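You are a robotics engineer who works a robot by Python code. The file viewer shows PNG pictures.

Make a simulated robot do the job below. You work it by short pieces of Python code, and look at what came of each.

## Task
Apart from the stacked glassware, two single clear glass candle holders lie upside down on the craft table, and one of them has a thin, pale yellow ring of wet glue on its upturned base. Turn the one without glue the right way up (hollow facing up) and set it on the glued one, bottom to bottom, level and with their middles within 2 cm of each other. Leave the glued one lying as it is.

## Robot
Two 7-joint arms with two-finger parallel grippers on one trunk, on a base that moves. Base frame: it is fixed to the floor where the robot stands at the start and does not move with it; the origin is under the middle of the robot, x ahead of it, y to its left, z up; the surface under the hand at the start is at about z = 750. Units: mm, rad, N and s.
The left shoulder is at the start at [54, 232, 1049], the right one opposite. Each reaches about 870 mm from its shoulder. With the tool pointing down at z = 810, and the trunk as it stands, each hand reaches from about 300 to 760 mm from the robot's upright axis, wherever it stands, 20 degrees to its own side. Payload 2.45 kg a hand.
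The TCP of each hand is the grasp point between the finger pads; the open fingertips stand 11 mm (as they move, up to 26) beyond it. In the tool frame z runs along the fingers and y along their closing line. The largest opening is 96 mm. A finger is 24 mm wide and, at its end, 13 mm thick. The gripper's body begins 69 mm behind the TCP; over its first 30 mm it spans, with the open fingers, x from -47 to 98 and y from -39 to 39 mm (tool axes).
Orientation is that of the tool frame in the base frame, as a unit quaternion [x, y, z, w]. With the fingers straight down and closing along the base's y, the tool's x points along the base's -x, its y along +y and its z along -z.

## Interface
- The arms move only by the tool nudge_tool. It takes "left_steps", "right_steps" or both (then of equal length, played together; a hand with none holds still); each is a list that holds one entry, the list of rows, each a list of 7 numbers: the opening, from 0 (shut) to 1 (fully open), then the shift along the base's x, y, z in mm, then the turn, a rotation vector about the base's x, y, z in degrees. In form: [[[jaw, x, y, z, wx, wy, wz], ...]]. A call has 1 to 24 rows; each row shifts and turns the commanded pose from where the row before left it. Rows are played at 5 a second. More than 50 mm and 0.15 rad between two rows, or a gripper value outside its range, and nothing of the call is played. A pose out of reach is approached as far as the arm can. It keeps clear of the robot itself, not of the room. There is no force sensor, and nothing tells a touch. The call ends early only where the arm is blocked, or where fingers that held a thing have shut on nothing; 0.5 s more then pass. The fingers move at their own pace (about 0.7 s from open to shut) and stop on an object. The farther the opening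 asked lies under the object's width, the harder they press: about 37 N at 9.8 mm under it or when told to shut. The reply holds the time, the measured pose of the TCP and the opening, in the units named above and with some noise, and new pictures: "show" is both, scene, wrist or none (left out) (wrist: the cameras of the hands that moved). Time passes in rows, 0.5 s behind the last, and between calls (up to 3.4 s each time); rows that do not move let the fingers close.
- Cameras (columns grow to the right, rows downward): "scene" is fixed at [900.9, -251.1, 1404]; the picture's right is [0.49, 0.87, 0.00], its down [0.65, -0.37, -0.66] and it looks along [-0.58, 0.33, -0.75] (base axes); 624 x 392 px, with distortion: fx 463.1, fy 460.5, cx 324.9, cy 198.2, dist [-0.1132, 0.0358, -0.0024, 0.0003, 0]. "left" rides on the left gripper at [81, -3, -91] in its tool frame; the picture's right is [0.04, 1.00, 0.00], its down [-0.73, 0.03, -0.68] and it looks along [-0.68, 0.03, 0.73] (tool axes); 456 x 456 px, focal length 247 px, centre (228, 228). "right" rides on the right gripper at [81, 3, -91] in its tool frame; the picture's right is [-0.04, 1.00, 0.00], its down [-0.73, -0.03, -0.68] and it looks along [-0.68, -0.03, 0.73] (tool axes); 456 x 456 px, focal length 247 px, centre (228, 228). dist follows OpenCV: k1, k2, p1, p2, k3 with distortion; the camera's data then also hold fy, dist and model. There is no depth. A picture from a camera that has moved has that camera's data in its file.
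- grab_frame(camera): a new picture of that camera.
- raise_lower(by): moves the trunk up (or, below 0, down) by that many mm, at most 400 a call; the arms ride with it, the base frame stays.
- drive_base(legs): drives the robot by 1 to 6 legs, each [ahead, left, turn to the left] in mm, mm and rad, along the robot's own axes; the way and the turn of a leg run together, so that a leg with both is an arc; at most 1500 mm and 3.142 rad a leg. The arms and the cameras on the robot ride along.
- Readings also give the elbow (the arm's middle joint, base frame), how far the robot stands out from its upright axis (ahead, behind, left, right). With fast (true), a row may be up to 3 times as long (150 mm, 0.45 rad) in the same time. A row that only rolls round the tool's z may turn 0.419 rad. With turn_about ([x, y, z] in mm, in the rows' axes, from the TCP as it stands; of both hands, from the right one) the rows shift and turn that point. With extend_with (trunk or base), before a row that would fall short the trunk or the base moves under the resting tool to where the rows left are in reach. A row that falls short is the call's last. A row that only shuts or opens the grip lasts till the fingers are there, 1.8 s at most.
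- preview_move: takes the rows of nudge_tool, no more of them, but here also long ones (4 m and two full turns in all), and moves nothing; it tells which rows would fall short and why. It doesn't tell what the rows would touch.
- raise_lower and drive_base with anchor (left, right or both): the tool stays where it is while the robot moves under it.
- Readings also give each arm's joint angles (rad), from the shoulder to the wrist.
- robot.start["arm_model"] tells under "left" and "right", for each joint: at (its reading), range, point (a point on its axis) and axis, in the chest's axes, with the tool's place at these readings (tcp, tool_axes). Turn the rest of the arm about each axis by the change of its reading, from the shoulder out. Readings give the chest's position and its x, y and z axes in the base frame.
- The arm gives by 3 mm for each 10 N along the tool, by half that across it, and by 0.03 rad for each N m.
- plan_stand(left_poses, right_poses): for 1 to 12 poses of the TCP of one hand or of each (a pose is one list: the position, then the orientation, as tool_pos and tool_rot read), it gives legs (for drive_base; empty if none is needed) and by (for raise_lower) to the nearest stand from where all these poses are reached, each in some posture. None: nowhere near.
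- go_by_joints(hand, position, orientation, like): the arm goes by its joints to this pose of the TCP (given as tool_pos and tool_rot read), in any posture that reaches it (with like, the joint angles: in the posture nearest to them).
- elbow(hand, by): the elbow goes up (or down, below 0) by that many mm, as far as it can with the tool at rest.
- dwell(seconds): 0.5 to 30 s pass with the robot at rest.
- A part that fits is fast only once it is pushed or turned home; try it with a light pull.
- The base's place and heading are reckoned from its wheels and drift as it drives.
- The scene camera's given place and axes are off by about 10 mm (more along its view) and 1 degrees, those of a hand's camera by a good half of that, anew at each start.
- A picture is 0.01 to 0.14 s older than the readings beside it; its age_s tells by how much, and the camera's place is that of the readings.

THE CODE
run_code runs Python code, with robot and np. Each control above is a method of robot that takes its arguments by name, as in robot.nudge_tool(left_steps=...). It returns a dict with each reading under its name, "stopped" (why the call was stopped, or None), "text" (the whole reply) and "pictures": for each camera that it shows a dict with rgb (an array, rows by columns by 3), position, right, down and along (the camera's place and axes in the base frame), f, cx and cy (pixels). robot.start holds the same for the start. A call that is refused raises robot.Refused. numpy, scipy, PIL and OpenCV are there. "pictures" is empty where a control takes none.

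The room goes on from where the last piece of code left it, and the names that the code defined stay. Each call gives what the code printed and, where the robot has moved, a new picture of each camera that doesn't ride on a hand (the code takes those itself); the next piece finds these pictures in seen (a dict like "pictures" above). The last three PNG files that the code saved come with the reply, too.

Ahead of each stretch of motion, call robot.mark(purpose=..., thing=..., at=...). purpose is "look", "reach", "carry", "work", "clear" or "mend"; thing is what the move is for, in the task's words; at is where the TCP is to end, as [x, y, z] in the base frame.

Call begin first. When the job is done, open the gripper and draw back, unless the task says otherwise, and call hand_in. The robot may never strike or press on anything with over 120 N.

Request:
begin()

```text
The code runs in /workdir/runs/start0.
t: 0.0
left_tool_pos: [479.9, 239.2, 971.2]
left_tool_rot: [0.001, 1.0, -0.001, 0.0]
left_opening: 95.7
left_joint angles: [1.651, 0.838, -1.063, 1.873, 1.651, -2.012, 1.038]
left_elbow: [309.2, 471.9, 1042.8]
right_tool_pos: [349.6, -154.5, 1013.6]
right_tool_rot: [0.0, 1.0, 0.0, -0.002]
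right_opening: 96.1
right_joint angles: [1.778, 0.719, -1.005, 2.227, 1.986, -2.009, 1.611]
right_elbow: [328.6, -440.2, 1076.9]
trunk travel left (down, up): [-219.0, 348.0]
robot x, y, heading: [0.5, 1.0, 0.002]
stands out: [531.0, 275.0, 549.0, 516.0]
chest position: [39.1, -0.8, 1051.3]
chest axes: [[0.9858, -0.0001, -0.1679], [0.0, 1.0, -0.0004], [0.1679, 0.0004, 0.9858]]
at 0 s; pictures: scene
```

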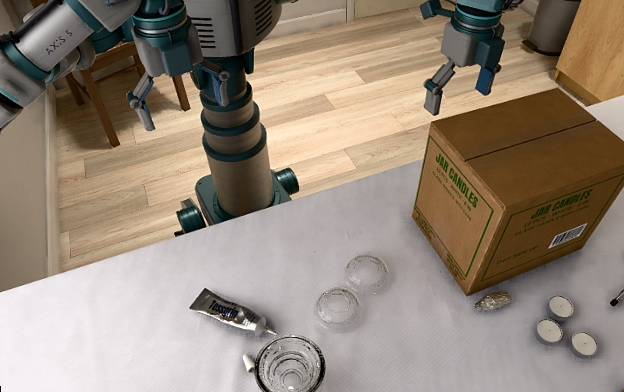

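```python
from PIL import Image
import json
print({k:v for k,v in robot.start.items() if k not in('pictures','text')})
P={}
for c in ['scene','left','right']:
    r=robot.grab_frame(camera=c); P[c]=r['pictures'][c]
    print({k:v for k,v in P[c].items() if k!='rgb'})
Image.fromarray(P['scene']['rgb']).crop((230,230,430,392)).resize((1200,972),Image.BICUBIC).save('s.png')
Image.fromarray(P['left']['rgb']).resize((912,912),Image.BICUBIC).save('l.png')
Image.fromarray(P['right']['rgb']).resize((912,912),Image.BICUBIC).save('r.png')
```

```text
{'stopped': None, 't': 0.0, 'left_tool_pos': [479.9, 239.2, 971.2], 'left_tool_rot': [0.001, 1.0, -0.001, 0.0], 'left_opening': 95.7, 'left_joint angles': [1.651, 0.838, -1.063, 1.873, 1.651, -2.012, 1.038], 'left_elbow': [309.2, 471.9, 1042.8], 'right_tool_pos': [349.6, -154.5, 1013.6], 'right_tool_rot': [0.0, 1.0, 0.0, -0.002], 'right_opening': 96.1, 'right_joint angles': [1.778, 0.719, -1.005, 2.227, 1.986, -2.009, 1.611], 'right_elbow': [328.6, -440.2, 1076.9], 'trunk travel left (down, up)': [-219.0, 348.0], 'robot x, y, heading': [0.5, 1.0, 0.002], 'stands out': [531.0, 275.0, 549.0, 516.0], 'chest position': [39.1, -0.8, 1051.3], 'chest axes': [[0.9858, -0.0001, -0.1679], [0.0, 1.0, -0.0004], [0.1679, 0.0004, 0.9858]], 'arm_model': {'left': {'at': [1.65178, 0.83741, -1.06256, 1.87326, 1.65073, -2.01167, 1.03865], 'range': [[-1.15192, 2.96706], [-0.40143, 2.56563], [-2.56563, 2.56563], [0.03491, 2.51327], [-2.86234, 2.86234], [-2.00713, 2.00713], [-3.00197, 3.00197]], 'point': [[14.9, 161.0, 0.7], [14.9, 232.0, 0.7], [83.6, 308.5, 6.6], [262.2, 469.1, 36.9], [325.5, 406.4, 94.0], [407.1, 238.4, 201.4], [416.5, 238.5, 147.2]], 'axis': [[0.0001, -1.0, -0.0004], [-0.0855, -0.0004, 0.9963], [-0.6669, -0.7429, -0.0575], [0.435, -0.3254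, -0.8396], [-0.379, 0.7796, -0.4985], [-0.849, -0.5073, -0.148], [-0.1714, -0.0006, 0.9852]], 'slides': [False, False, False, False, False, False, False], 'tcp': [442.5, 238.6, -2.2], 'tool_axes': [[-0.9852, 0.0, -0.1714], [-0.0001, 1.0, 0.0006], [0.1714, 0.0006, -0.9852]]}, 'right': {'at': [1.77936, 0.71838, -1.00461, 2.22704, 1.98584, -2.0087, 1.61146], 'range': [[-1.15192, 2.96706], [-0.40143, 2.56563], [-2.56563, 2.56563], [0.03491, 2.51327], [-2.86234, 2.86234], [-2.00713, 2.00713], [-3.00197, 3.00197]], 'point': [[14.9, -161.8, 0.6], [14.9, -232.8, 0.5], [90.7, -300.6, 16.9], [280.6, -439.4, 74.6], [295.2, -351.7, 132.1], [271.8, -156.8, 220.8], [281.2, -156.8, 166.6]], 'axis': [[0.0001, -1.0, -0.0004], [0.2116, 0.0004, -0.9774], [0.7359, -0.6581, 0.159], [-0.5236, -0.4042, 0.75], [-0.1088, 0.9048, 0.4117], [0.9844, 0.0404, 0.1714], [0.1715, 0.0002, -0.9852]], 'slides': [False, False, False, False, False, False, False], 'tcp': [307.2, -156.8, 17.3], 'tool_axes': [[-0.9852, 0.0002, -0.1715], [0.0001, 1.0, 0.0003], [0.1715, 0.0002, -0.9852]]}}}
{'position': array([ 900.9, -251.1, 1404. ]), 'right': array([0.4938, 0.8696, 0.    ]), 'down': array([ 0.6495, -0.3689, -0.6649]), 'along': array([-0.5782,  0.3284, -0.7469]), 'f': 463.1, 'cx': 324.9, 'cy': 198.2, 'fy': 460.5, 'dist': array([-0.1132,  0.0358, -0.0024,  0.0003,  0.    ]), 'model': 'radial', 'age_s': 0.092}
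{'position': array([ 399.1,  236.8, 1059.8]), 'right': array([-3.990e-02,  9.992e-01, -5.000e-04]), 'down': array([0.7335, 0.0296, 0.679 ]), 'along': array([ 0.6785,  0.0267, -0.7341]), 'f': 247.3, 'cx': 228.0, 'cy': 228.0, 'age_s': 0.087}
{'position': array([ 268.8, -152.3, 1104.6]), 'right': array([ 0.0398,  0.9992, -0.0012]), 'down': array([ 0.7354, -0.0284,  0.6771]), 'along': array([ 0.6764, -0.0278, -0.7359]), 'f': 247.3, 'cx': 228.0, 'cy': 228.0, 'age_s': 0.084}
at 0 s; pictures: s.png, l.png, r.png
```

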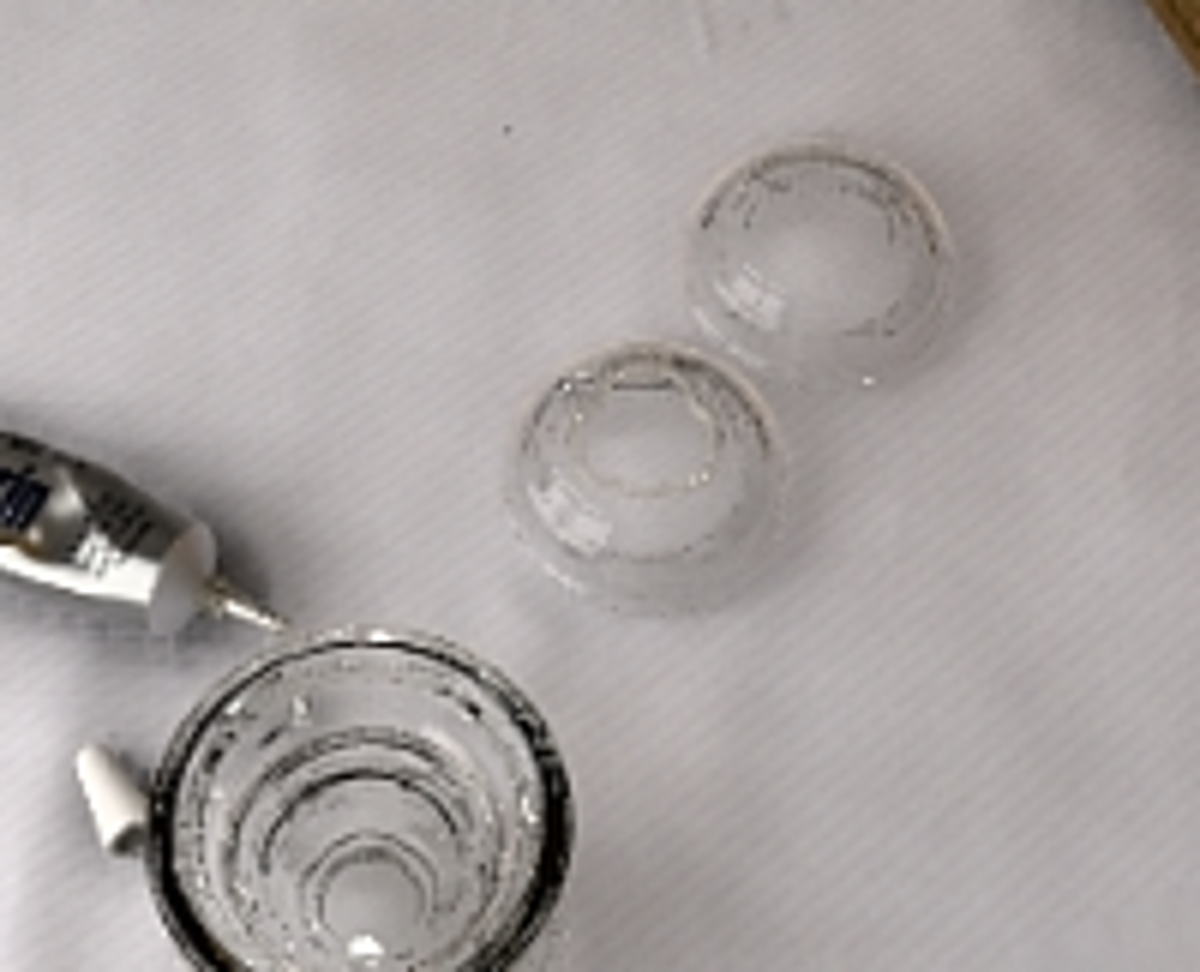

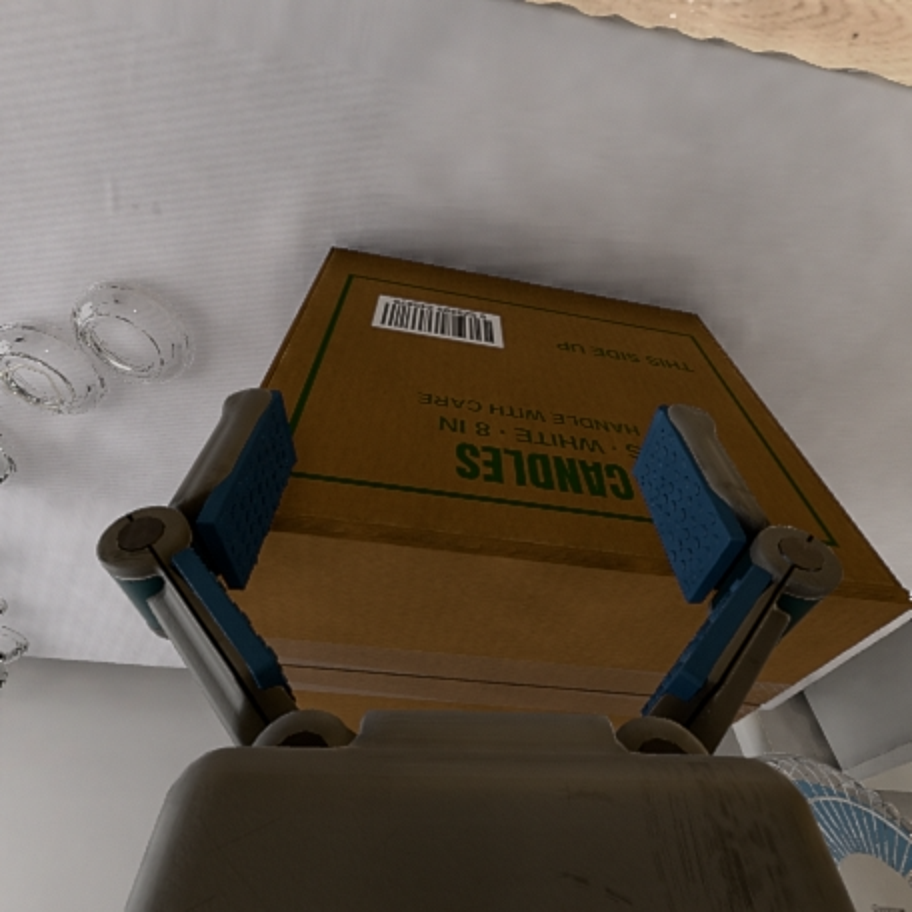

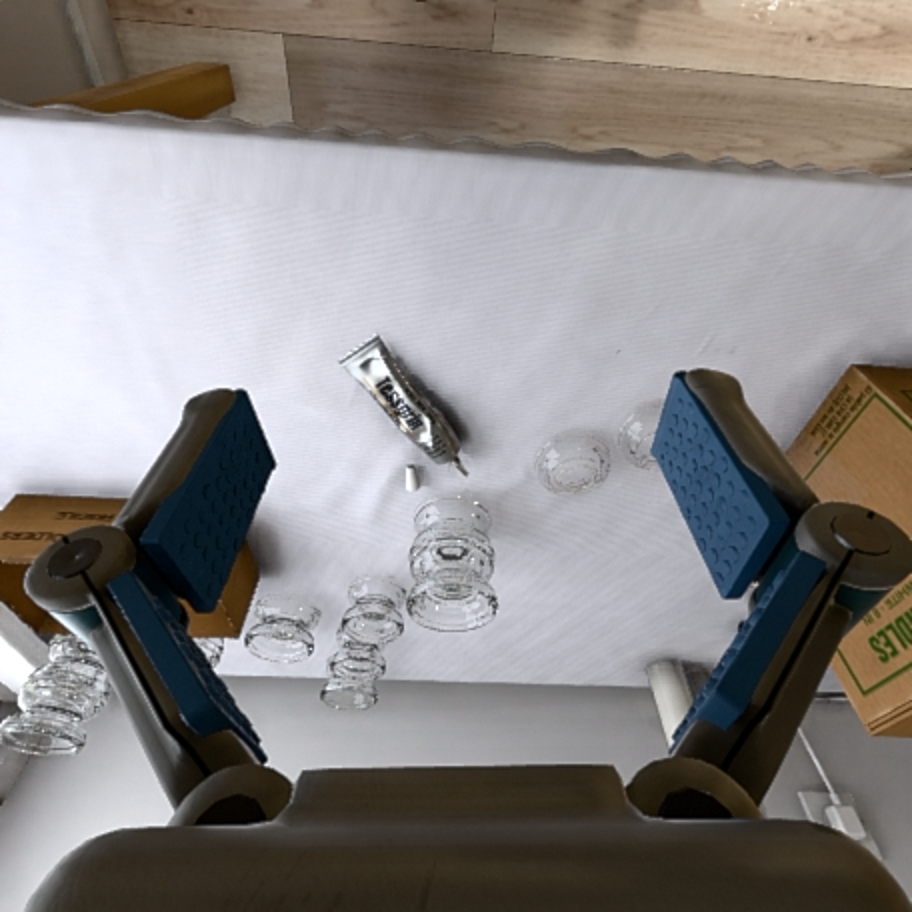

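```python
import cv2
def avg(cam,n=8):
    fs=[robot.grab_frame(camera=cam)['pictures'][cam] for i in range(n)]
    p=dict(fs[0]); p['rgb']=np.mean([f['rgb'].astype(float) for f in fs],0)
    for k in ['position','right','down','along']: p[k]=np.mean([f[k] for f in fs],0)
    return p
def ray(p,u,v):
    K=np.array([[p['f'],0,p['cx']],[0,p.get('fy',p['f']),p['cy']],[0,0,1.]])
    d=p.get('dist',np.zeros(5))
    x,y=cv2.undistortPoints(np.array([[[u,v]]],float),K,np.array(d,float))[0,0]
    r=x*p['right']+y*p['down']+p['along']; return r/np.linalg.norm(r)
def hit(p,u,v,z):
    r=ray(p,u,v); return p['position']+r*(z-p['position'][2])/r[2]
def proj(p,X):
    X=np.atleast_2d(X)-p['position']
    c=np.stack([X@p['right'],X@p['down'],X@p['along']],1)
    K=np.array([[p['f'],0,p['cx']],[0,p.get('fy',p['f']),p['cy']],[0,0,1.]])
    return cv2.projectPoints(c,np.zeros(3),np.zeros(3),K,np.array(p.get('dist',np.zeros(5)),float))[0][:,0]
def tri(obs):
    A=np.zeros((3,3));b=np.zeros(3)
    for p,u,v in obs:
        r=ray(p,u,v);M=np.eye(3)-np.outer(r,r);A+=M;b+=M@p['position']
    X=np.linalg.solve(A,b)
    return X,[np.round(proj(p,X)[0]-[u,v],1) for p,u,v in obs]
def crop(p,box,s,name,gain=True):
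    a=p['rgb'][box[1]:box[3],box[0]:box[2]].astype(float)
    if gain:
        lo,hi=np.percentile(a,[1,99.7]); a=(a-lo)/(hi-lo)*255
    im=Image.fromarray(np.clip(a,0,255).astype('uint8')).resize(((box[2]-box[0])*s,(box[3]-box[1])*s),Image.BICUBIC)
    if name: im.save(name)
    return im
S0,L0,R0=avg('scene'),avg('left'),avg('right')
crop(S0,(300,245,400,345),10,'s.png')
crop(L0,(0,125,110,225),10,'l.png')
crop(R0,(250,180,350,260),10,'r.png')
```

```text
at 0 s; pictures: s.png, l.png, r.png
```

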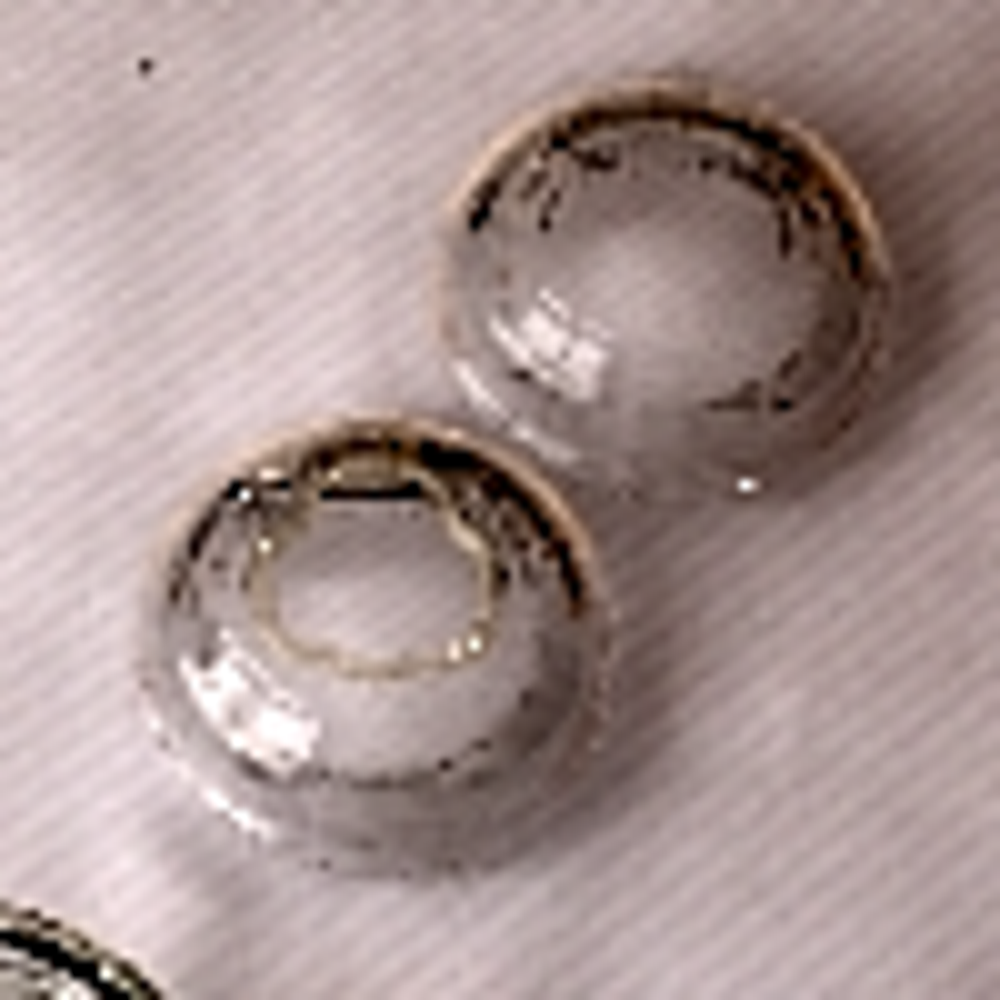

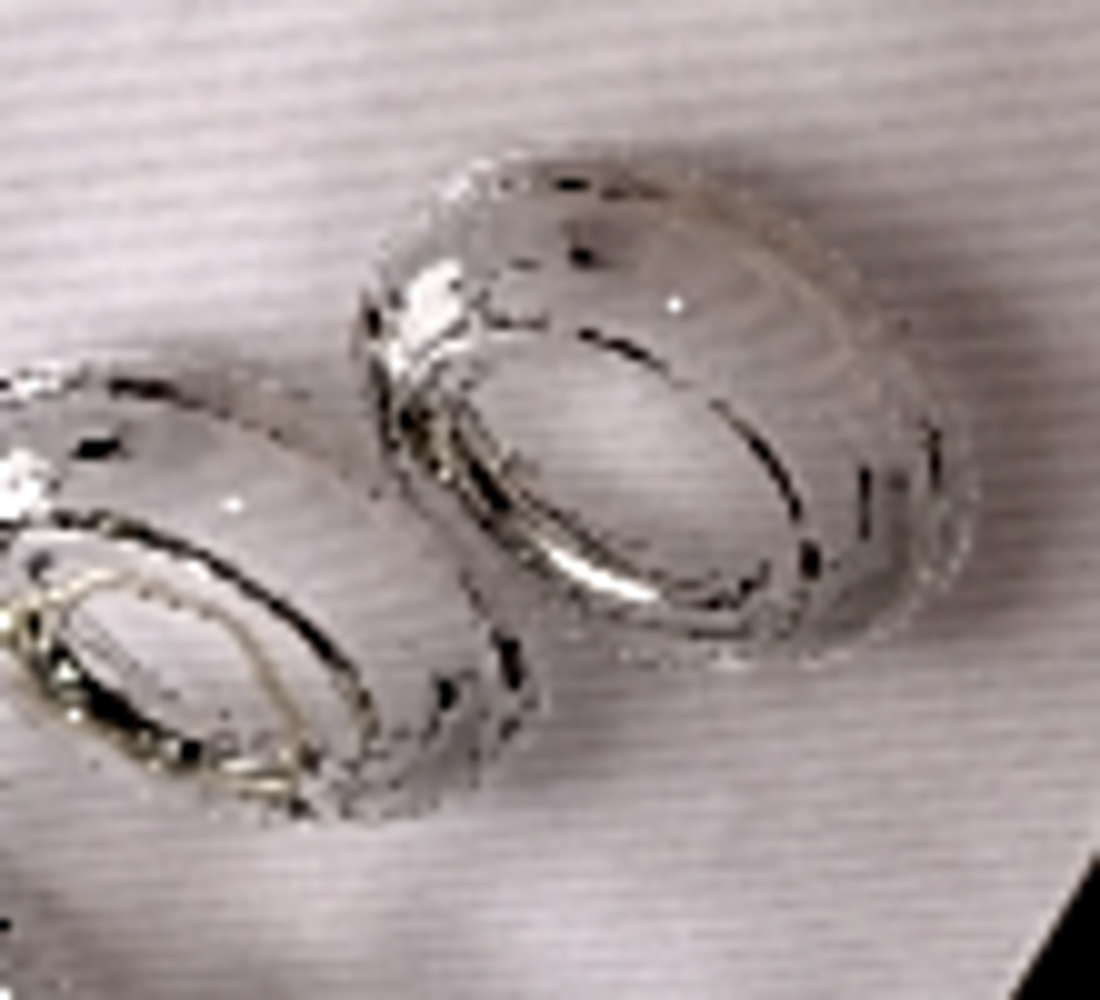

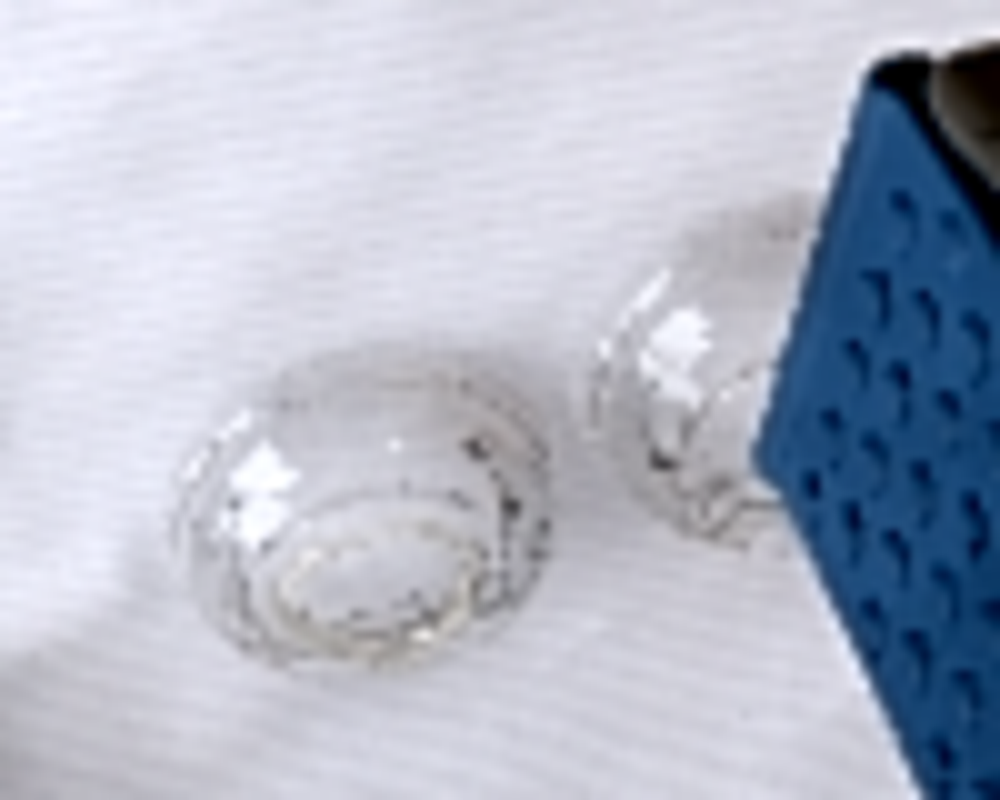

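```python
np.set_printoptions(suppress=True,precision=2)
print('ring',tri([(S0,337,301.5),(L0,15.5,193),(R0,287.5,238.5)]))
print('ring LR',tri([(L0,15.5,193),(R0,287.5,238.5)]))
print('speck',tri([(S0,314,251),(R0,308.7,175.3)]))
print('box bottom corner',tri([(S0,412,216),(L0,166,123.5),(R0,426,182)]))
print('box bottom corner LR',tri([(L0,166,123.5),(R0,426,182)]))
print('cap',tri([(S0,249,363),(R0,205,238.5)]))
print('nozzle',tri([(S0,277,334),(R0,233,237)]))
print('tube ends',tri([(S0,205,288.5),(R0,188.5,167.5)]),tri([(S0,190,308),(R0,169.5,180.5)]))
print('stack top',tri([(S0,290,368),(R0,226,302)]))
for nm,u,v in [('box c1',412,216),('box c2',467,295),('box c3',581,248),('edge',0,291),('edge',420,160)]:
    print(nm,hit(S0,u,v,750))
for nm,u,v in [('box c1',166,123.5),('box c4',348,156)]: print(nm,hit(L0,u,v,750))
for z in (930,950,970):print([hit(S0,u,v,z) for u,v in [(430,122),(506,206),(558,88)]])
for nm,u,v in [('stack',226,260),('stack2',188,298),('st3',142,305),('st4',38,328),('box2',129,285),('box2',8,247),('edge',10,55),('edge',440,90)]: print(nm,hit(R0,u,v,750))
print('F',hit(S0,366,273.5,765),hit(L0,66,165,765),'G',hit(S0,337.3,309,765),hit(R0,286,230,765))
crop(S0,(0,0,624,392),2,'s.png',False)
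crop(R0,(100,150,356,380),4,'r.png',False)
```

```text
ring (array([607.76, -56.2 , 770.78]), [array([ 4. , -0.6]), array([-2.7, -2.1]), array([-1.9,  0.2])])
ring LR (array([608.95, -52.61, 771.26]), [array([ 0.2, -1.1]), array([-0.1,  0.8])])
speck (array([486.43, -32.79, 743.39]), [array([ 2.4, -1.7]), array([-3.1, -0.4])])
box bottom corner (array([509.09, 163.63, 747.  ]), [array([ 3.2, -2.1]), array([-1.3, -5. ]), array([-4.8,  1.9])])
box bottom corner LR (array([508.56, 166.88, 751.03]), [array([ 0.7, -4.2]), array([-1.3,  2.9])])
cap (array([ 621.51, -216.33,  749.94]), [array([ 1.9, -0.7]), array([-1.4, -0.1])])
nozzle (array([ 605.84, -160.7 ,  763.24]), [array([ 2.7, -1.2]), array([-2.2, -0.2])])
tube ends (array([ 465.77, -227.94,  741.63]), [array([ 1.8, -0.4]), array([-1.9, -0.2])]) (array([ 488.66, -262.84,  742.14]), [array([ 1.4, -0.2]), array([-1.3, -0.1])])
stack top (array([ 694.62, -178.07,  850.52]), [array([ 3.6, -1.6]), array([-2.4, -0.3])])
box c1 [511.88 153.68 750.  ]
box c2 [691.16 131.83 750.  ]
box c3 [724.2  373.35 750.  ]
edge [ 308.75 -543.38  750.  ]
edge [399.33 258.23 750.  ]
box c1 [513.98 165.09 750.  ]
box c4 [547.21 403.97 750.  ]
[array([473.6, 187.6, 930. ]), array([669.49, 166.14, 930.  ]), array([509.46, 457.32, 930.  ])]
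[array([491.63, 169.09, 950.  ]), array([679.25, 148.53, 950.  ]), array([525.97, 427.43, 950.  ])]
[array([509.66, 150.58, 970.  ]), array([689.02, 130.93, 970.  ]), array([542.49, 397.54, 970.  ])]
stack [ 690.66 -173.94  750.  ]
stack2 [ 841.14 -281.    750.  ]
st3 [ 871.36 -411.91  750.  ]
st4 [ 994.02 -772.77  750.  ]
box2 [ 776.79 -418.15  750.  ]
box2 [ 631.03 -629.5   750.  ]
edge [ 306.02 -413.08  750.  ]
edge [364.27 116.37 750.  ]
F [581.9   6.6 765. ] [567.44  30.22 765.  ] G [614.34 -66.52 765.  ] [590.26 -56.41 765.  ]
at 0 s; pictures: s.png, r.png
```

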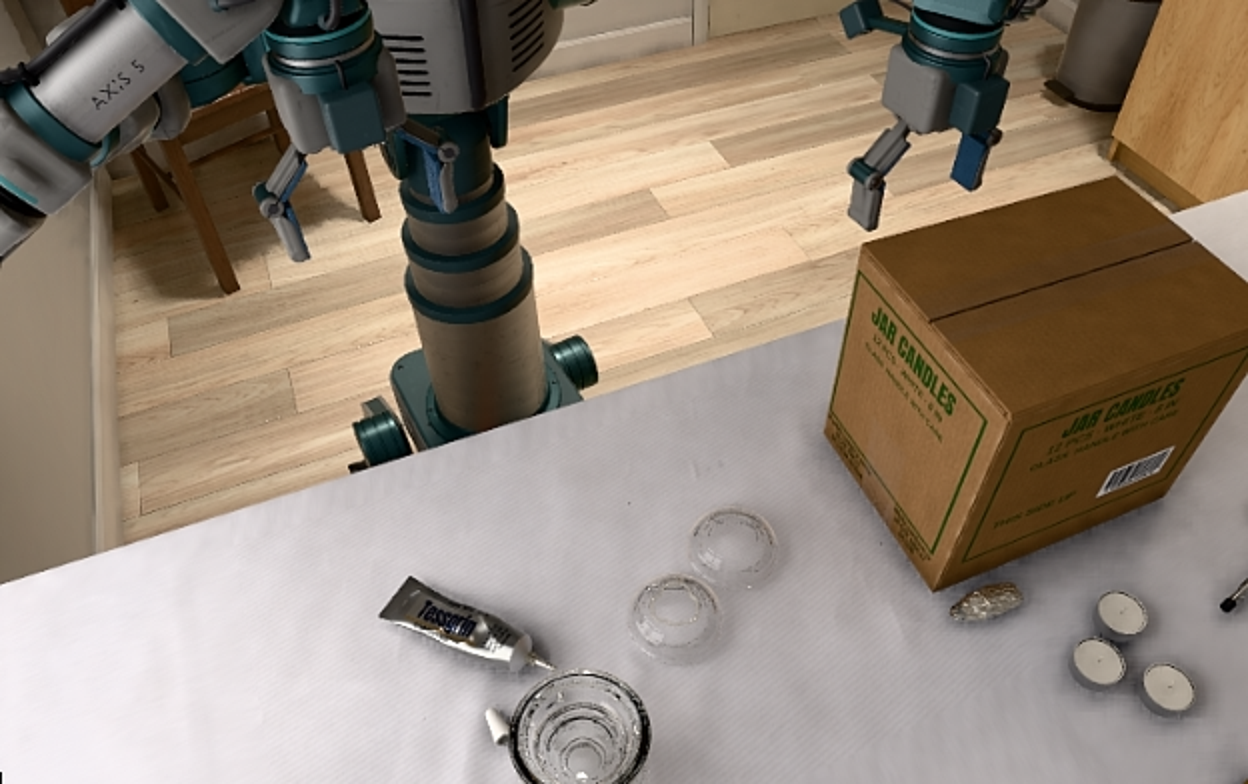

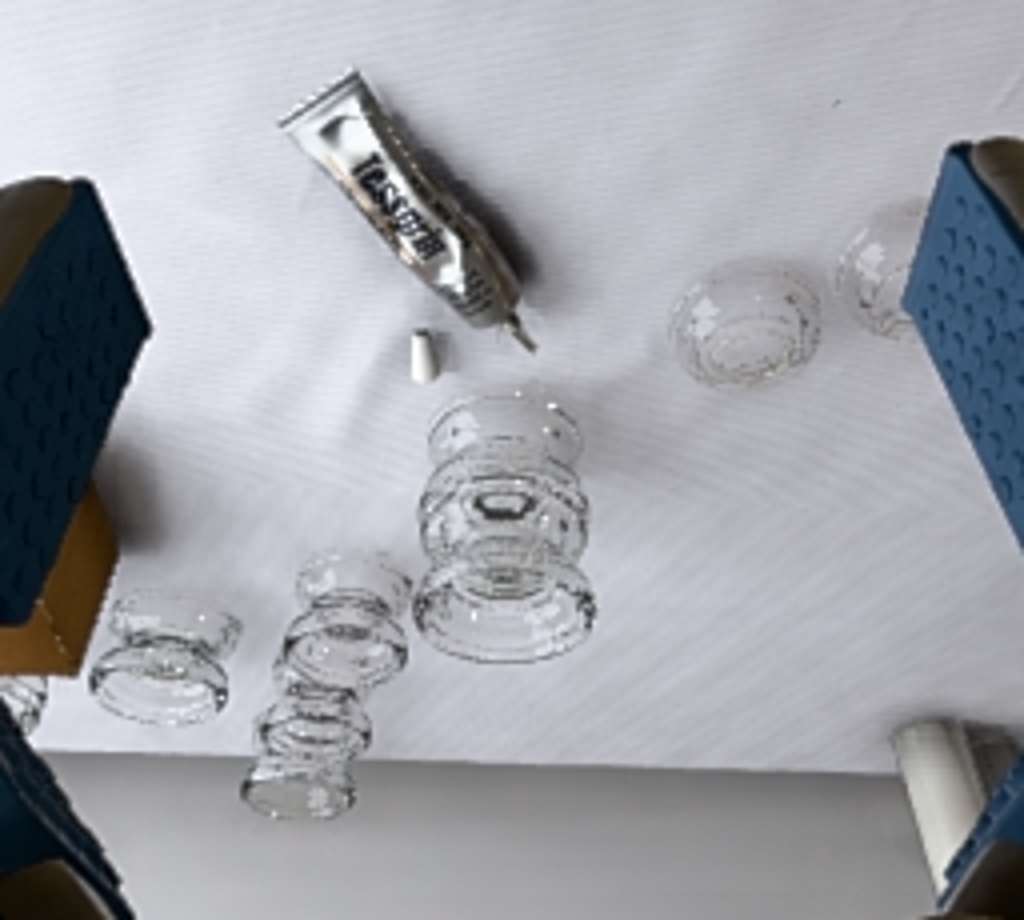

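```python
def gam(p,g=0.6):
    q=dict(p); q['rgb']=255*(p['rgb']/255.)**g; return q
def side(ims,name):
    W=sum(i.width for i in ims);H=max(i.height for i in ims);o=Image.new('RGB',(W,H));x=0
    for i in ims:o.paste(i,(x,0));x+=i.width
    o.save(name)
side([crop(gam(L0),(80,180,160,310),8,None),crop(gam(L0),(305,180,385,310),8,None)],'l.png')
side([crop(gam(R0),(65,180,145,310),8,None),crop(gam(R0),(320,180,400,310),8,None)],'r.png')
side([crop(gam(S0),(115,50,245,140),6,None),crop(gam(S0),(410,40,510,130),6,None)],'s.png')
from scipy.spatial.transform import Rotation as Rot
st=robot.start
for h,p in(('left',L0),('right',R0)):
    Rm=Rot.from_quat(st[h+'_tool_rot']).as_matrix();t=np.array(st[h+'_tool_pos'])
    pts=np.array([[x,y,11] for y in(-48,48) for x in(12,-12)])@Rm.T+t
    print(h,proj(p,pts),proj(S0,pts))
    print(Rm.T@(p['position']-t),[np.round(Rm.T@p[k],4).tolist() for k in('right','down','along')])
print(robot.grab_frame(camera='left').keys())
```

```text
left [[127.25 189.34]
 [137.58 226.32]
 [325.19 196.05]
 [311.88 231.48]] [[432.64 104.35]
 [442.28 112.53]
 [477.54  87.86]
 [487.47  95.37]]
[ 80.79  -2.74 -88.59] [[0.0419, 0.9991, -0.0015], [-0.7334, 0.0297, -0.6791], [-0.6784, 0.0295, 0.734]]
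right [[132.84 193.71]
 [145.68 228.96]
 [327.99 187.35]
 [317.78 224.04]] [[157.57 115.51]
 [162.24 124.89]
 [221.1   94.89]
 [227.02 103.43]]
[ 81.16   2.2  -90.68] [[-0.0398, 0.9992, 0.001], [-0.7327, -0.0284, -0.68], [-0.6793, -0.0278, 0.7332]]
dict_keys(['stopped', 'text', 'taken', 'pictures'])
at 0 s; pictures: l.png, r.png, s.png
```

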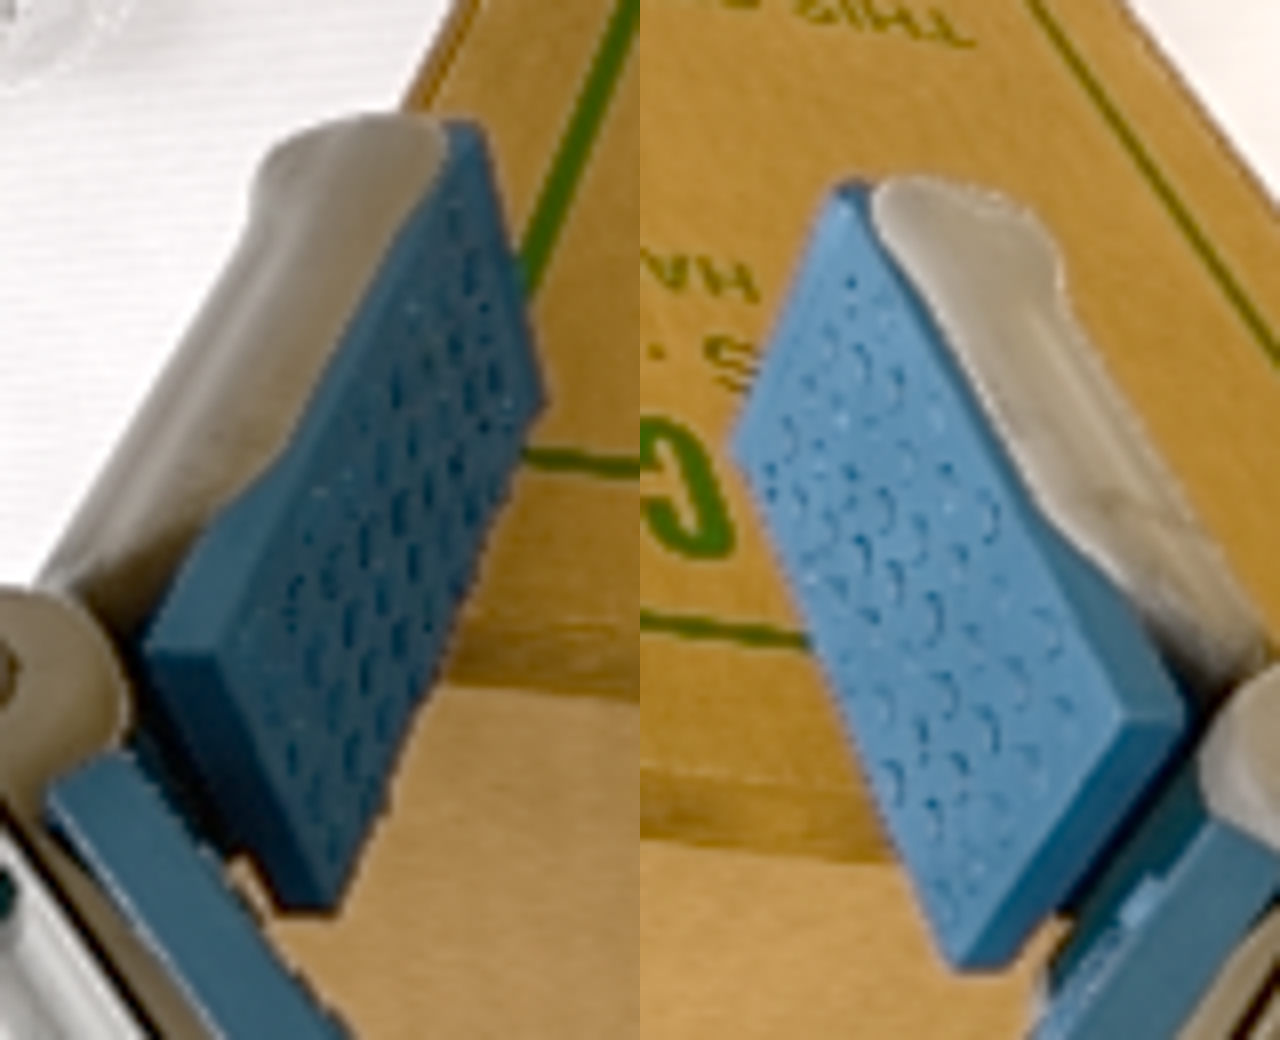

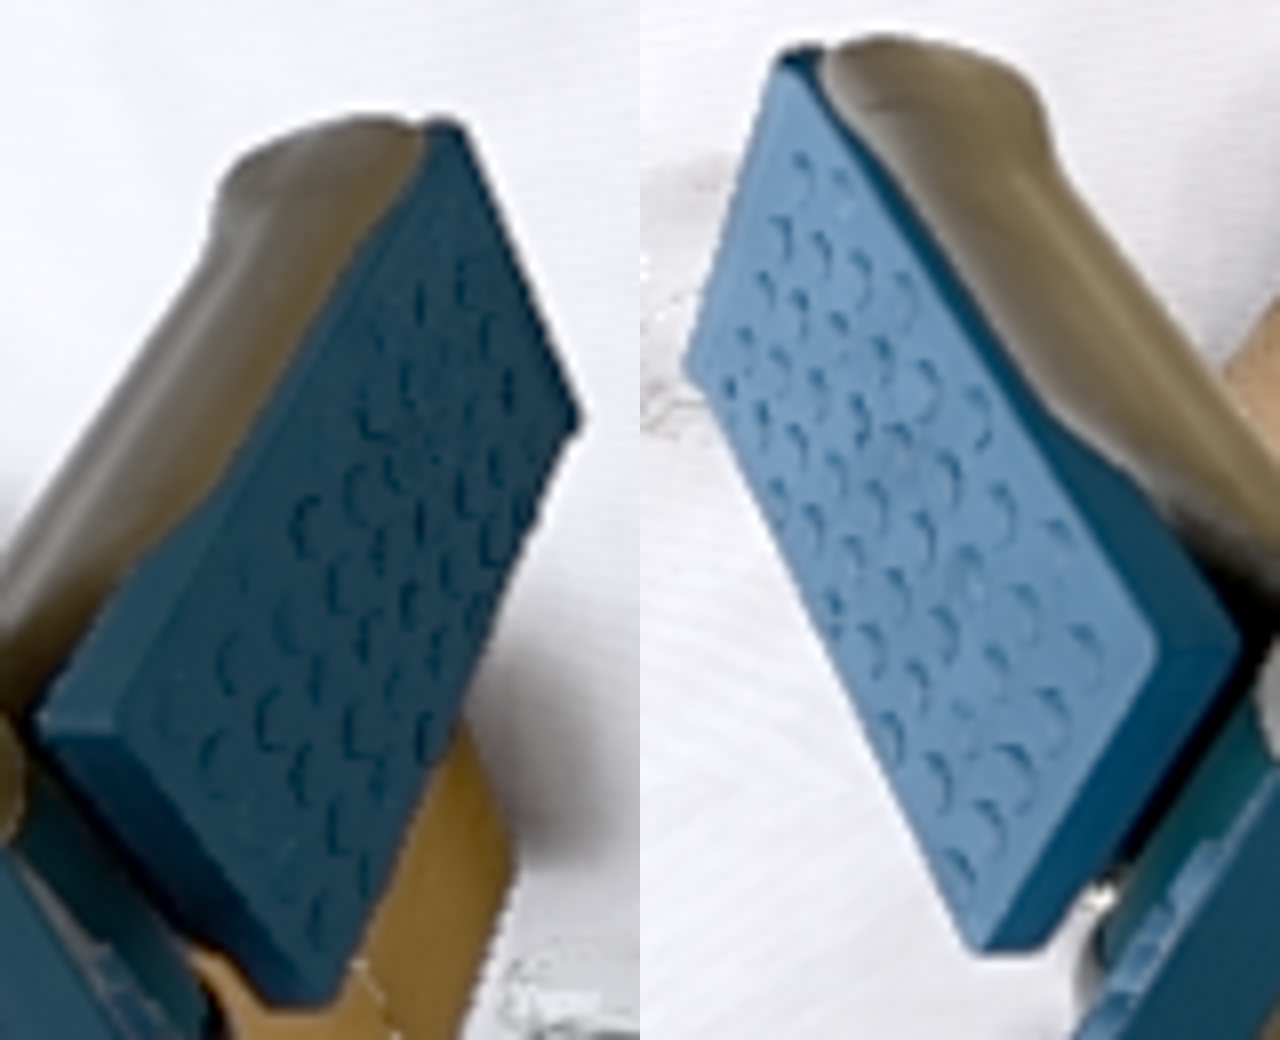

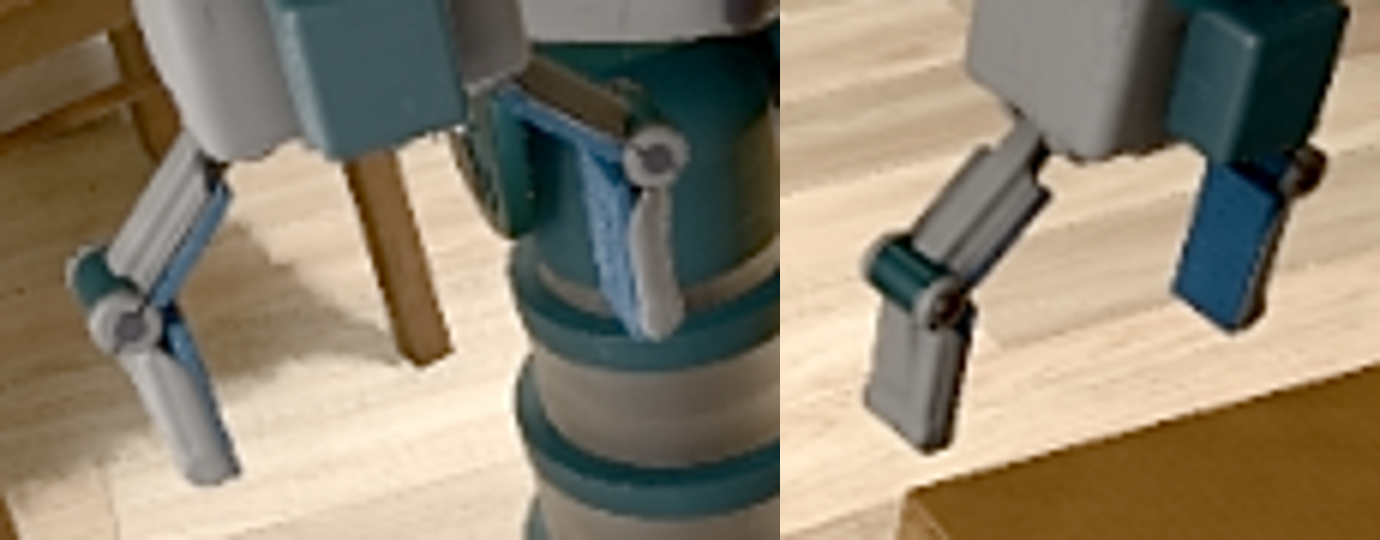

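```python
from scipy.optimize import least_squares
def orth(M):
    U,_,V=np.linalg.svd(M);return U@V
NOM={'left':(np.array([81,-2.6,-90.8]),orth(np.array([[0.0398,0.9992,-0.001],[-0.7327,0.0284,-0.68],[-0.6793,0.0278,0.7332]]).T)),
     'right':(np.array([81,2.6,-90.8]),orth(np.array([[-0.0398,0.9992,0.001],[-0.7327,-0.0284,-0.68],[-0.6793,-0.0278,0.7332]]).T))}
def axes(p): return orth(np.stack([p['right'],p['down'],p['along']],1))
def toolof(p,h):
    Rt=axes(p)@NOM[h][1].T; return p['position']-Rt@NOM[h][0],Rt
def corr(p,e):
    A=axes(p);q=dict(p);q['position']=p['position']+A@e[:3];B=A@Rot.from_rotvec(np.radians(e[3:6])).as_matrix()
    q['right'],q['down'],q['along']=B.T;return q
print(toolof(L0,'left')[0],toolof(R0,'right')[0])
padpx={'left':[(80+x/8,180+y/8) for x,y in[(482,122),(550,405),(218,655),(335,915)]]+[(305+(x-640)/8,180+y/8) for x,y in[(838,182),(728,447),(1122,725),(955,970)]],
'right':[(65+x/8,180+y/8) for x,y in[(463,120),(586,420),(120,735),(335,1008)]]+[(320+(x-640)/8,180+y/8) for x,y in[(780,55),(682,370),(1160,650),(978,955)]]}
spad={'left':{4:(475.5,88.3),5:(484.7,95.3),1:(438.7,113.8)},'right':{1:(155,129.2),5:(221.7,106.7),4:(215.8,99.2)}}
V={'S0':(S0,'scene'),'L0':(L0,'left'),'R0':(R0,'right')}
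feats={'ring':({'S0':(337.5,302),'L0':(16,193.5),'R0':(288,239)},False),
'speck':({'S0':(314.5,251.6),'R0':(309,175.7)},True),
'boxc':({'S0':(412,216),'L0':(166.3,123.7),'R0':(426,182.5)},True),
'cap':({'S0':(249,363),'R0':(206,239)},False),
't1':({'S0':(205.5,288),'R0':(188.5,167.3)},False),'t2':({'S0':(189.5,308),'R0':(169.5,181)},False),
'noz':({'S0':(277,334.5),'R0':(233.3,237.5)},False)}
def BA():
    names=list(feats)
    x0=np.concatenate([np.zeros(18),[11.5,-29,748]]+[tri([(V[k][0],*uv) for k,uv in feats[n][0].items()])[0] for n in names])
    def res(x,out=False):
        E={'scene':x[:6],'left':x[6:12],'right':x[12:18]};w,zr,zt=x[18:21];r={}
        r['prior']=np.concatenate([E['scene']/[8,8,14,.8,.8,.8],E['left']/[5,5,8,.5,.5,.5],E['right']/[5,5,8,.5,.5,.5],[(w-11.5)/1,(zt-750)/6]])
        C={k:corr(p,E[c]) for k,(p,c) in V.items()}
        for h,k in(('left','L0'),('right','R0')):
            t,Rt=toolof(V[k][0],h)
            pts=np.array([[xx,y,z] for y in(-48,48) for z in(10.7,zr) for xx in(w,-w)])@Rt.T+t
            r['pad'+h]=(proj(C[k],pts)-padpx[h]).ravel()/0.8
            r['spad'+h]=(proj(C['S0'],pts[list(spad[h])])-list(spad[h].values())).ravel()/1.0
        for i,n in enumerate(names):
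            X=x[21+3*i:24+3*i]
            r[n]=np.concatenate([(proj(C[k],X)[0]-uv)/0.7 for k,uv in feats[n][0].items()]+([[(X[2]-zt)/.7]] if feats[n][1] else []))
        return r if out else np.concatenate(list(r.values()))
    s=least_squares(res,x0,loss='soft_l1');x=s.x
    sd=np.sqrt(np.diag(np.linalg.inv(s.jac.T@s.jac)))
    print(x[:18].reshape(3,6),x[18:21],sd[18:21])
    for k,v in res(x,True).items():print(k,np.round(v,1))
    print({n:np.round(x[21+3*i:24+3*i],1).tolist() for i,n in enumerate(names)})
    return {'scene':x[:6],'left':x[6:12],'right':x[12:18]},x[20]
E,ZT=BA()
```

```text
[479.99 239.27 968.9 ] [ 349.44 -154.9  1013.48]
[[ 6.56 -0.67  9.3   0.34 -0.18  0.8 ]
 [-3.57 -0.67 -1.93  1.28 -0.23 -0.27]
 [ 0.21 -0.02 12.2   0.64 -0.27  0.49]] [ 11.19 -32.08 746.88] [0.21 0.45 2.08]
prior [ 0.8 -0.1  0.7  0.4 -0.2  1.  -0.7 -0.1 -0.2  2.6 -0.5 -0.5  0.  -0.
  1.5  1.3 -0.5  1.  -0.3 -0.5]
padleft [-1.1  0.9 -1.8 -1.5  0.5 -0.2  0.7  2.1  0.7  0.2  2.3 -1.  -0.6 -1.4
 -0.5  1. ]
spadleft [-0.1  0.4  0.1  0.4  0.6 -0. ]
padright [-0.3  0.3 -1.2 -1.2  1.1 -0.7  0.3  2.1  1.1 -0.9  2.4 -2.3 -1.   0.3
 -0.8  1.6]
spadright [ 0.4 -0.1 -0.9 -0.2 -0.6 -0.6]
ring [-0.1  0.4 -0.1 -0.5  0.6  0.6]
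speck [-0.3 -0.1  0.2  0.2 -0.1]
boxc [-0.4  0.1  0.2  0.3  0.  -0.2  0.1]
cap [ 0.3 -0.1 -0.5 -0. ]
t1 [-0.1  0.   0.1  0. ]
t2 [ 0.5 -0.1 -0.5 -0. ]
noz [ 0.3 -0.1 -0.5 -0. ]
{'ring': [601.8, -56.9, 771.7], 'speck': [485.2, -32.7, 746.8], 'boxc': [506.7, 159.4, 746.9], 'cap': [613.6, -212.4, 750.7], 't1': [460.2, -222.3, 747.7], 't2': [482.8, -257.3, 747.9], 'noz': [599.6, -158.7, 763.7]}
at 0 s; pictures: none, as the robot has not moved
```

```python
def BA():
    names=list(feats)
    x0=np.concatenate([np.zeros(18),[11.5,-29,748,11.5,48]]+[tri([(V[k][0],*uv) for k,uv in feats[n][0].items()])[0] for n in names]+[np.zeros(6*len(V))])
    N=23+3*len(names)
    def cams(x):
        E={'scene':x[:6],'left':x[6:12],'right':x[12:18]}
        Vn={k:corr(p,x[N+6*i:N+6*i+6]*(c!='scene')) for i,(k,(p,c)) in enumerate(V.items())}
        return E,Vn,{k:corr(Vn[k],E[c]) for k,(p,c) in V.items()}
    def res(x,out=False):
        E,Vn,C=cams(x);w,zr,zt,w2,y2=x[18:23];r={}
        r['prior']=np.concatenate([E['scene']/[8,8,14,.8,.8,.8],E['left']/[5,5,8,.5,.5,.5],E['right']/[5,5,8,.5,.5,.5],[(w-11.5)/1,(zt-750)/6,(w2-11.5)/1,(y2-48)/.5]])
        r['noise']=(x[N:].reshape(-1,6)/[.7,.7,.7,.12,.12,.12]).ravel()
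        for h,k in(('left','L0'),('right','R0')):
            t,Rt=toolof(Vn[k],h)
            pts=np.array([[sx*ww,sy*yy,z] for sy in(-1,1) for z,ww,yy in((10.7,w,48),(zr,w2,y2)) for sx in(1,-1)])@Rt.T+t
            r['pad'+h]=(proj(C[k],pts)-padpx[h]).ravel()/0.8
            r['spad'+h]=(proj(C['S0'],pts[list(spad[h])])-list(spad[h].values())).ravel()/1.0
        for i,n in enumerate(names):
            X=x[23+3*i:26+3*i]
            r[n]=np.concatenate([(proj(C[k],X)[0]-uv)/0.6 for k,uv in feats[n][0].items()]+([[(X[2]-zt)/.7]] if feats[n][1] else []))
        return r if out else np.concatenate(list(r.values()))
    s=least_squares(res,x0,loss='soft_l1');x=s.x
    sd=np.sqrt(np.diag(np.linalg.inv(s.jac.T@s.jac)))
    print(x[:18].reshape(3,6),x[18:23],sd[18:23])
    for k,v in res(x,True).items():print(k,np.round(v,1).tolist())
    print({n:np.round(x[23+3*i:26+3*i],1).tolist() for i,n in enumerate(names)})
    E,Vn,C=cams(x)
    return E,x[20],C
E,ZT,C=BA()
from PIL import ImageDraw
def circ(c,r,n=(0,0,1)):
    n=np.array(n,float);a=np.cross(n,[1,0.1,0]);a/=np.linalg.norm(a);b=np.cross(n,a);t=np.linspace(0,2*np.pi,73)
    return np.array(c)+r*(np.outer(np.cos(t),a)+np.outer(np.sin(t),b))
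def over(p,box,s,curves,gain=True):
    im=crop(p,box,s,None,gain);d=ImageDraw.Draw(im)
    for cv,col in curves:
        for u,v in (proj(p,cv)-box[:2])*s:d.ellipse([u-1.5,v-1.5,u+1.5,v+1.5],fill=col)
    return im
print(hit(C['S0'],366.3,276,ZT+6),hit(C['L0'],60,171.5,772),hit(C['S0'],337.5,311.5,ZT+6))
G=np.array([602,-57.]);F=np.array([570,18.])
cv=[(circ([*c,z],r),col) for c in(G,F) for z,r,col in[(ZT+3,36,'red'),(772,24,'blue')]]
side([over(C['S0'],(300,245,400,345),7,cv),over(C['L0'],(0,125,110,225),7,cv),over(C['R0'],(250,180,350,260),7,cv)],'s.png')
```

```text
[[ 6.87 -1.95  8.26  0.2  -0.16  0.65]
 [-3.63 -3.35 -3.59  0.19 -0.24 -0.36]
 [ 0.13 -1.82 10.83 -0.1  -0.21  0.44]] [ 11.88 -31.47 748.97  11.21  49.39] [0.2  0.31 2.   0.19 0.25]
prior [0.9, -0.2, 0.6, 0.3, -0.2, 0.8, -0.7, -0.7, -0.4, 0.4, -0.5, -0.7, 0.0, -0.4, 1.4, -0.2, -0.4, 0.9, 0.4, -0.2, -0.3, 2.8]
noise [0.0, 0.0, 0.0, -0.0, 0.0, -0.0, 0.0, -0.1, -0.4, 0.1, -0.1, 0.3, -0.1, 0.1, 0.4, -0.2, -0.5, -0.1]
padleft [0.1, 0.6, -0.1, -0.5, -0.2, 0.2, 0.0, 0.5, 0.1, 0.1, 0.7, 0.2, -0.2, -0.7, -0.1, -0.3]
spadleft [-0.6, 0.2, 0.1, 0.6, 0.6, 0.2]
padright [0.3, 0.0, 0.4, 0.2, 0.3, -0.7, -0.8, 0.4, 0.1, -0.8, 0.6, -0.4, -0.4, 0.7, -0.2, 0.1]
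spadright [0.5, -0.1, -0.7, -0.0, -0.7, -1.0]
ring [-0.1, 0.2, -0.1, -0.4, 0.4, 0.5]
speck [-0.2, -0.1, 0.1, 0.2, -0.1]
boxc [0.1, 0.0, -0.0, 0.2, -0.1, -0.4, 0.1]
cap [0.3, -0.1, -0.4, -0.0]
t1 [-0.3, 0.1, 0.3, 0.0]
t2 [0.3, -0.0, -0.3, -0.0]
noz [0.4, -0.1, -0.6, -0.0]
{'ring': [604.3, -57.3, 775.0], 'speck': [487.8, -33.1, 748.9], 'boxc': [509.0, 159.1, 749.1], 'cap': [616.7, -212.4, 754.4], 't1': [463.1, -222.5, 749.5], 't2': [485.7, -257.5, 750.0], 'noz': [602.5, -158.9, 767.1]}
[577.24  13.98 754.97] [568.51  16.66 772.  ] [608.97 -59.71 754.97]
at 0 s; pictures: none, as the robot has not moved
```

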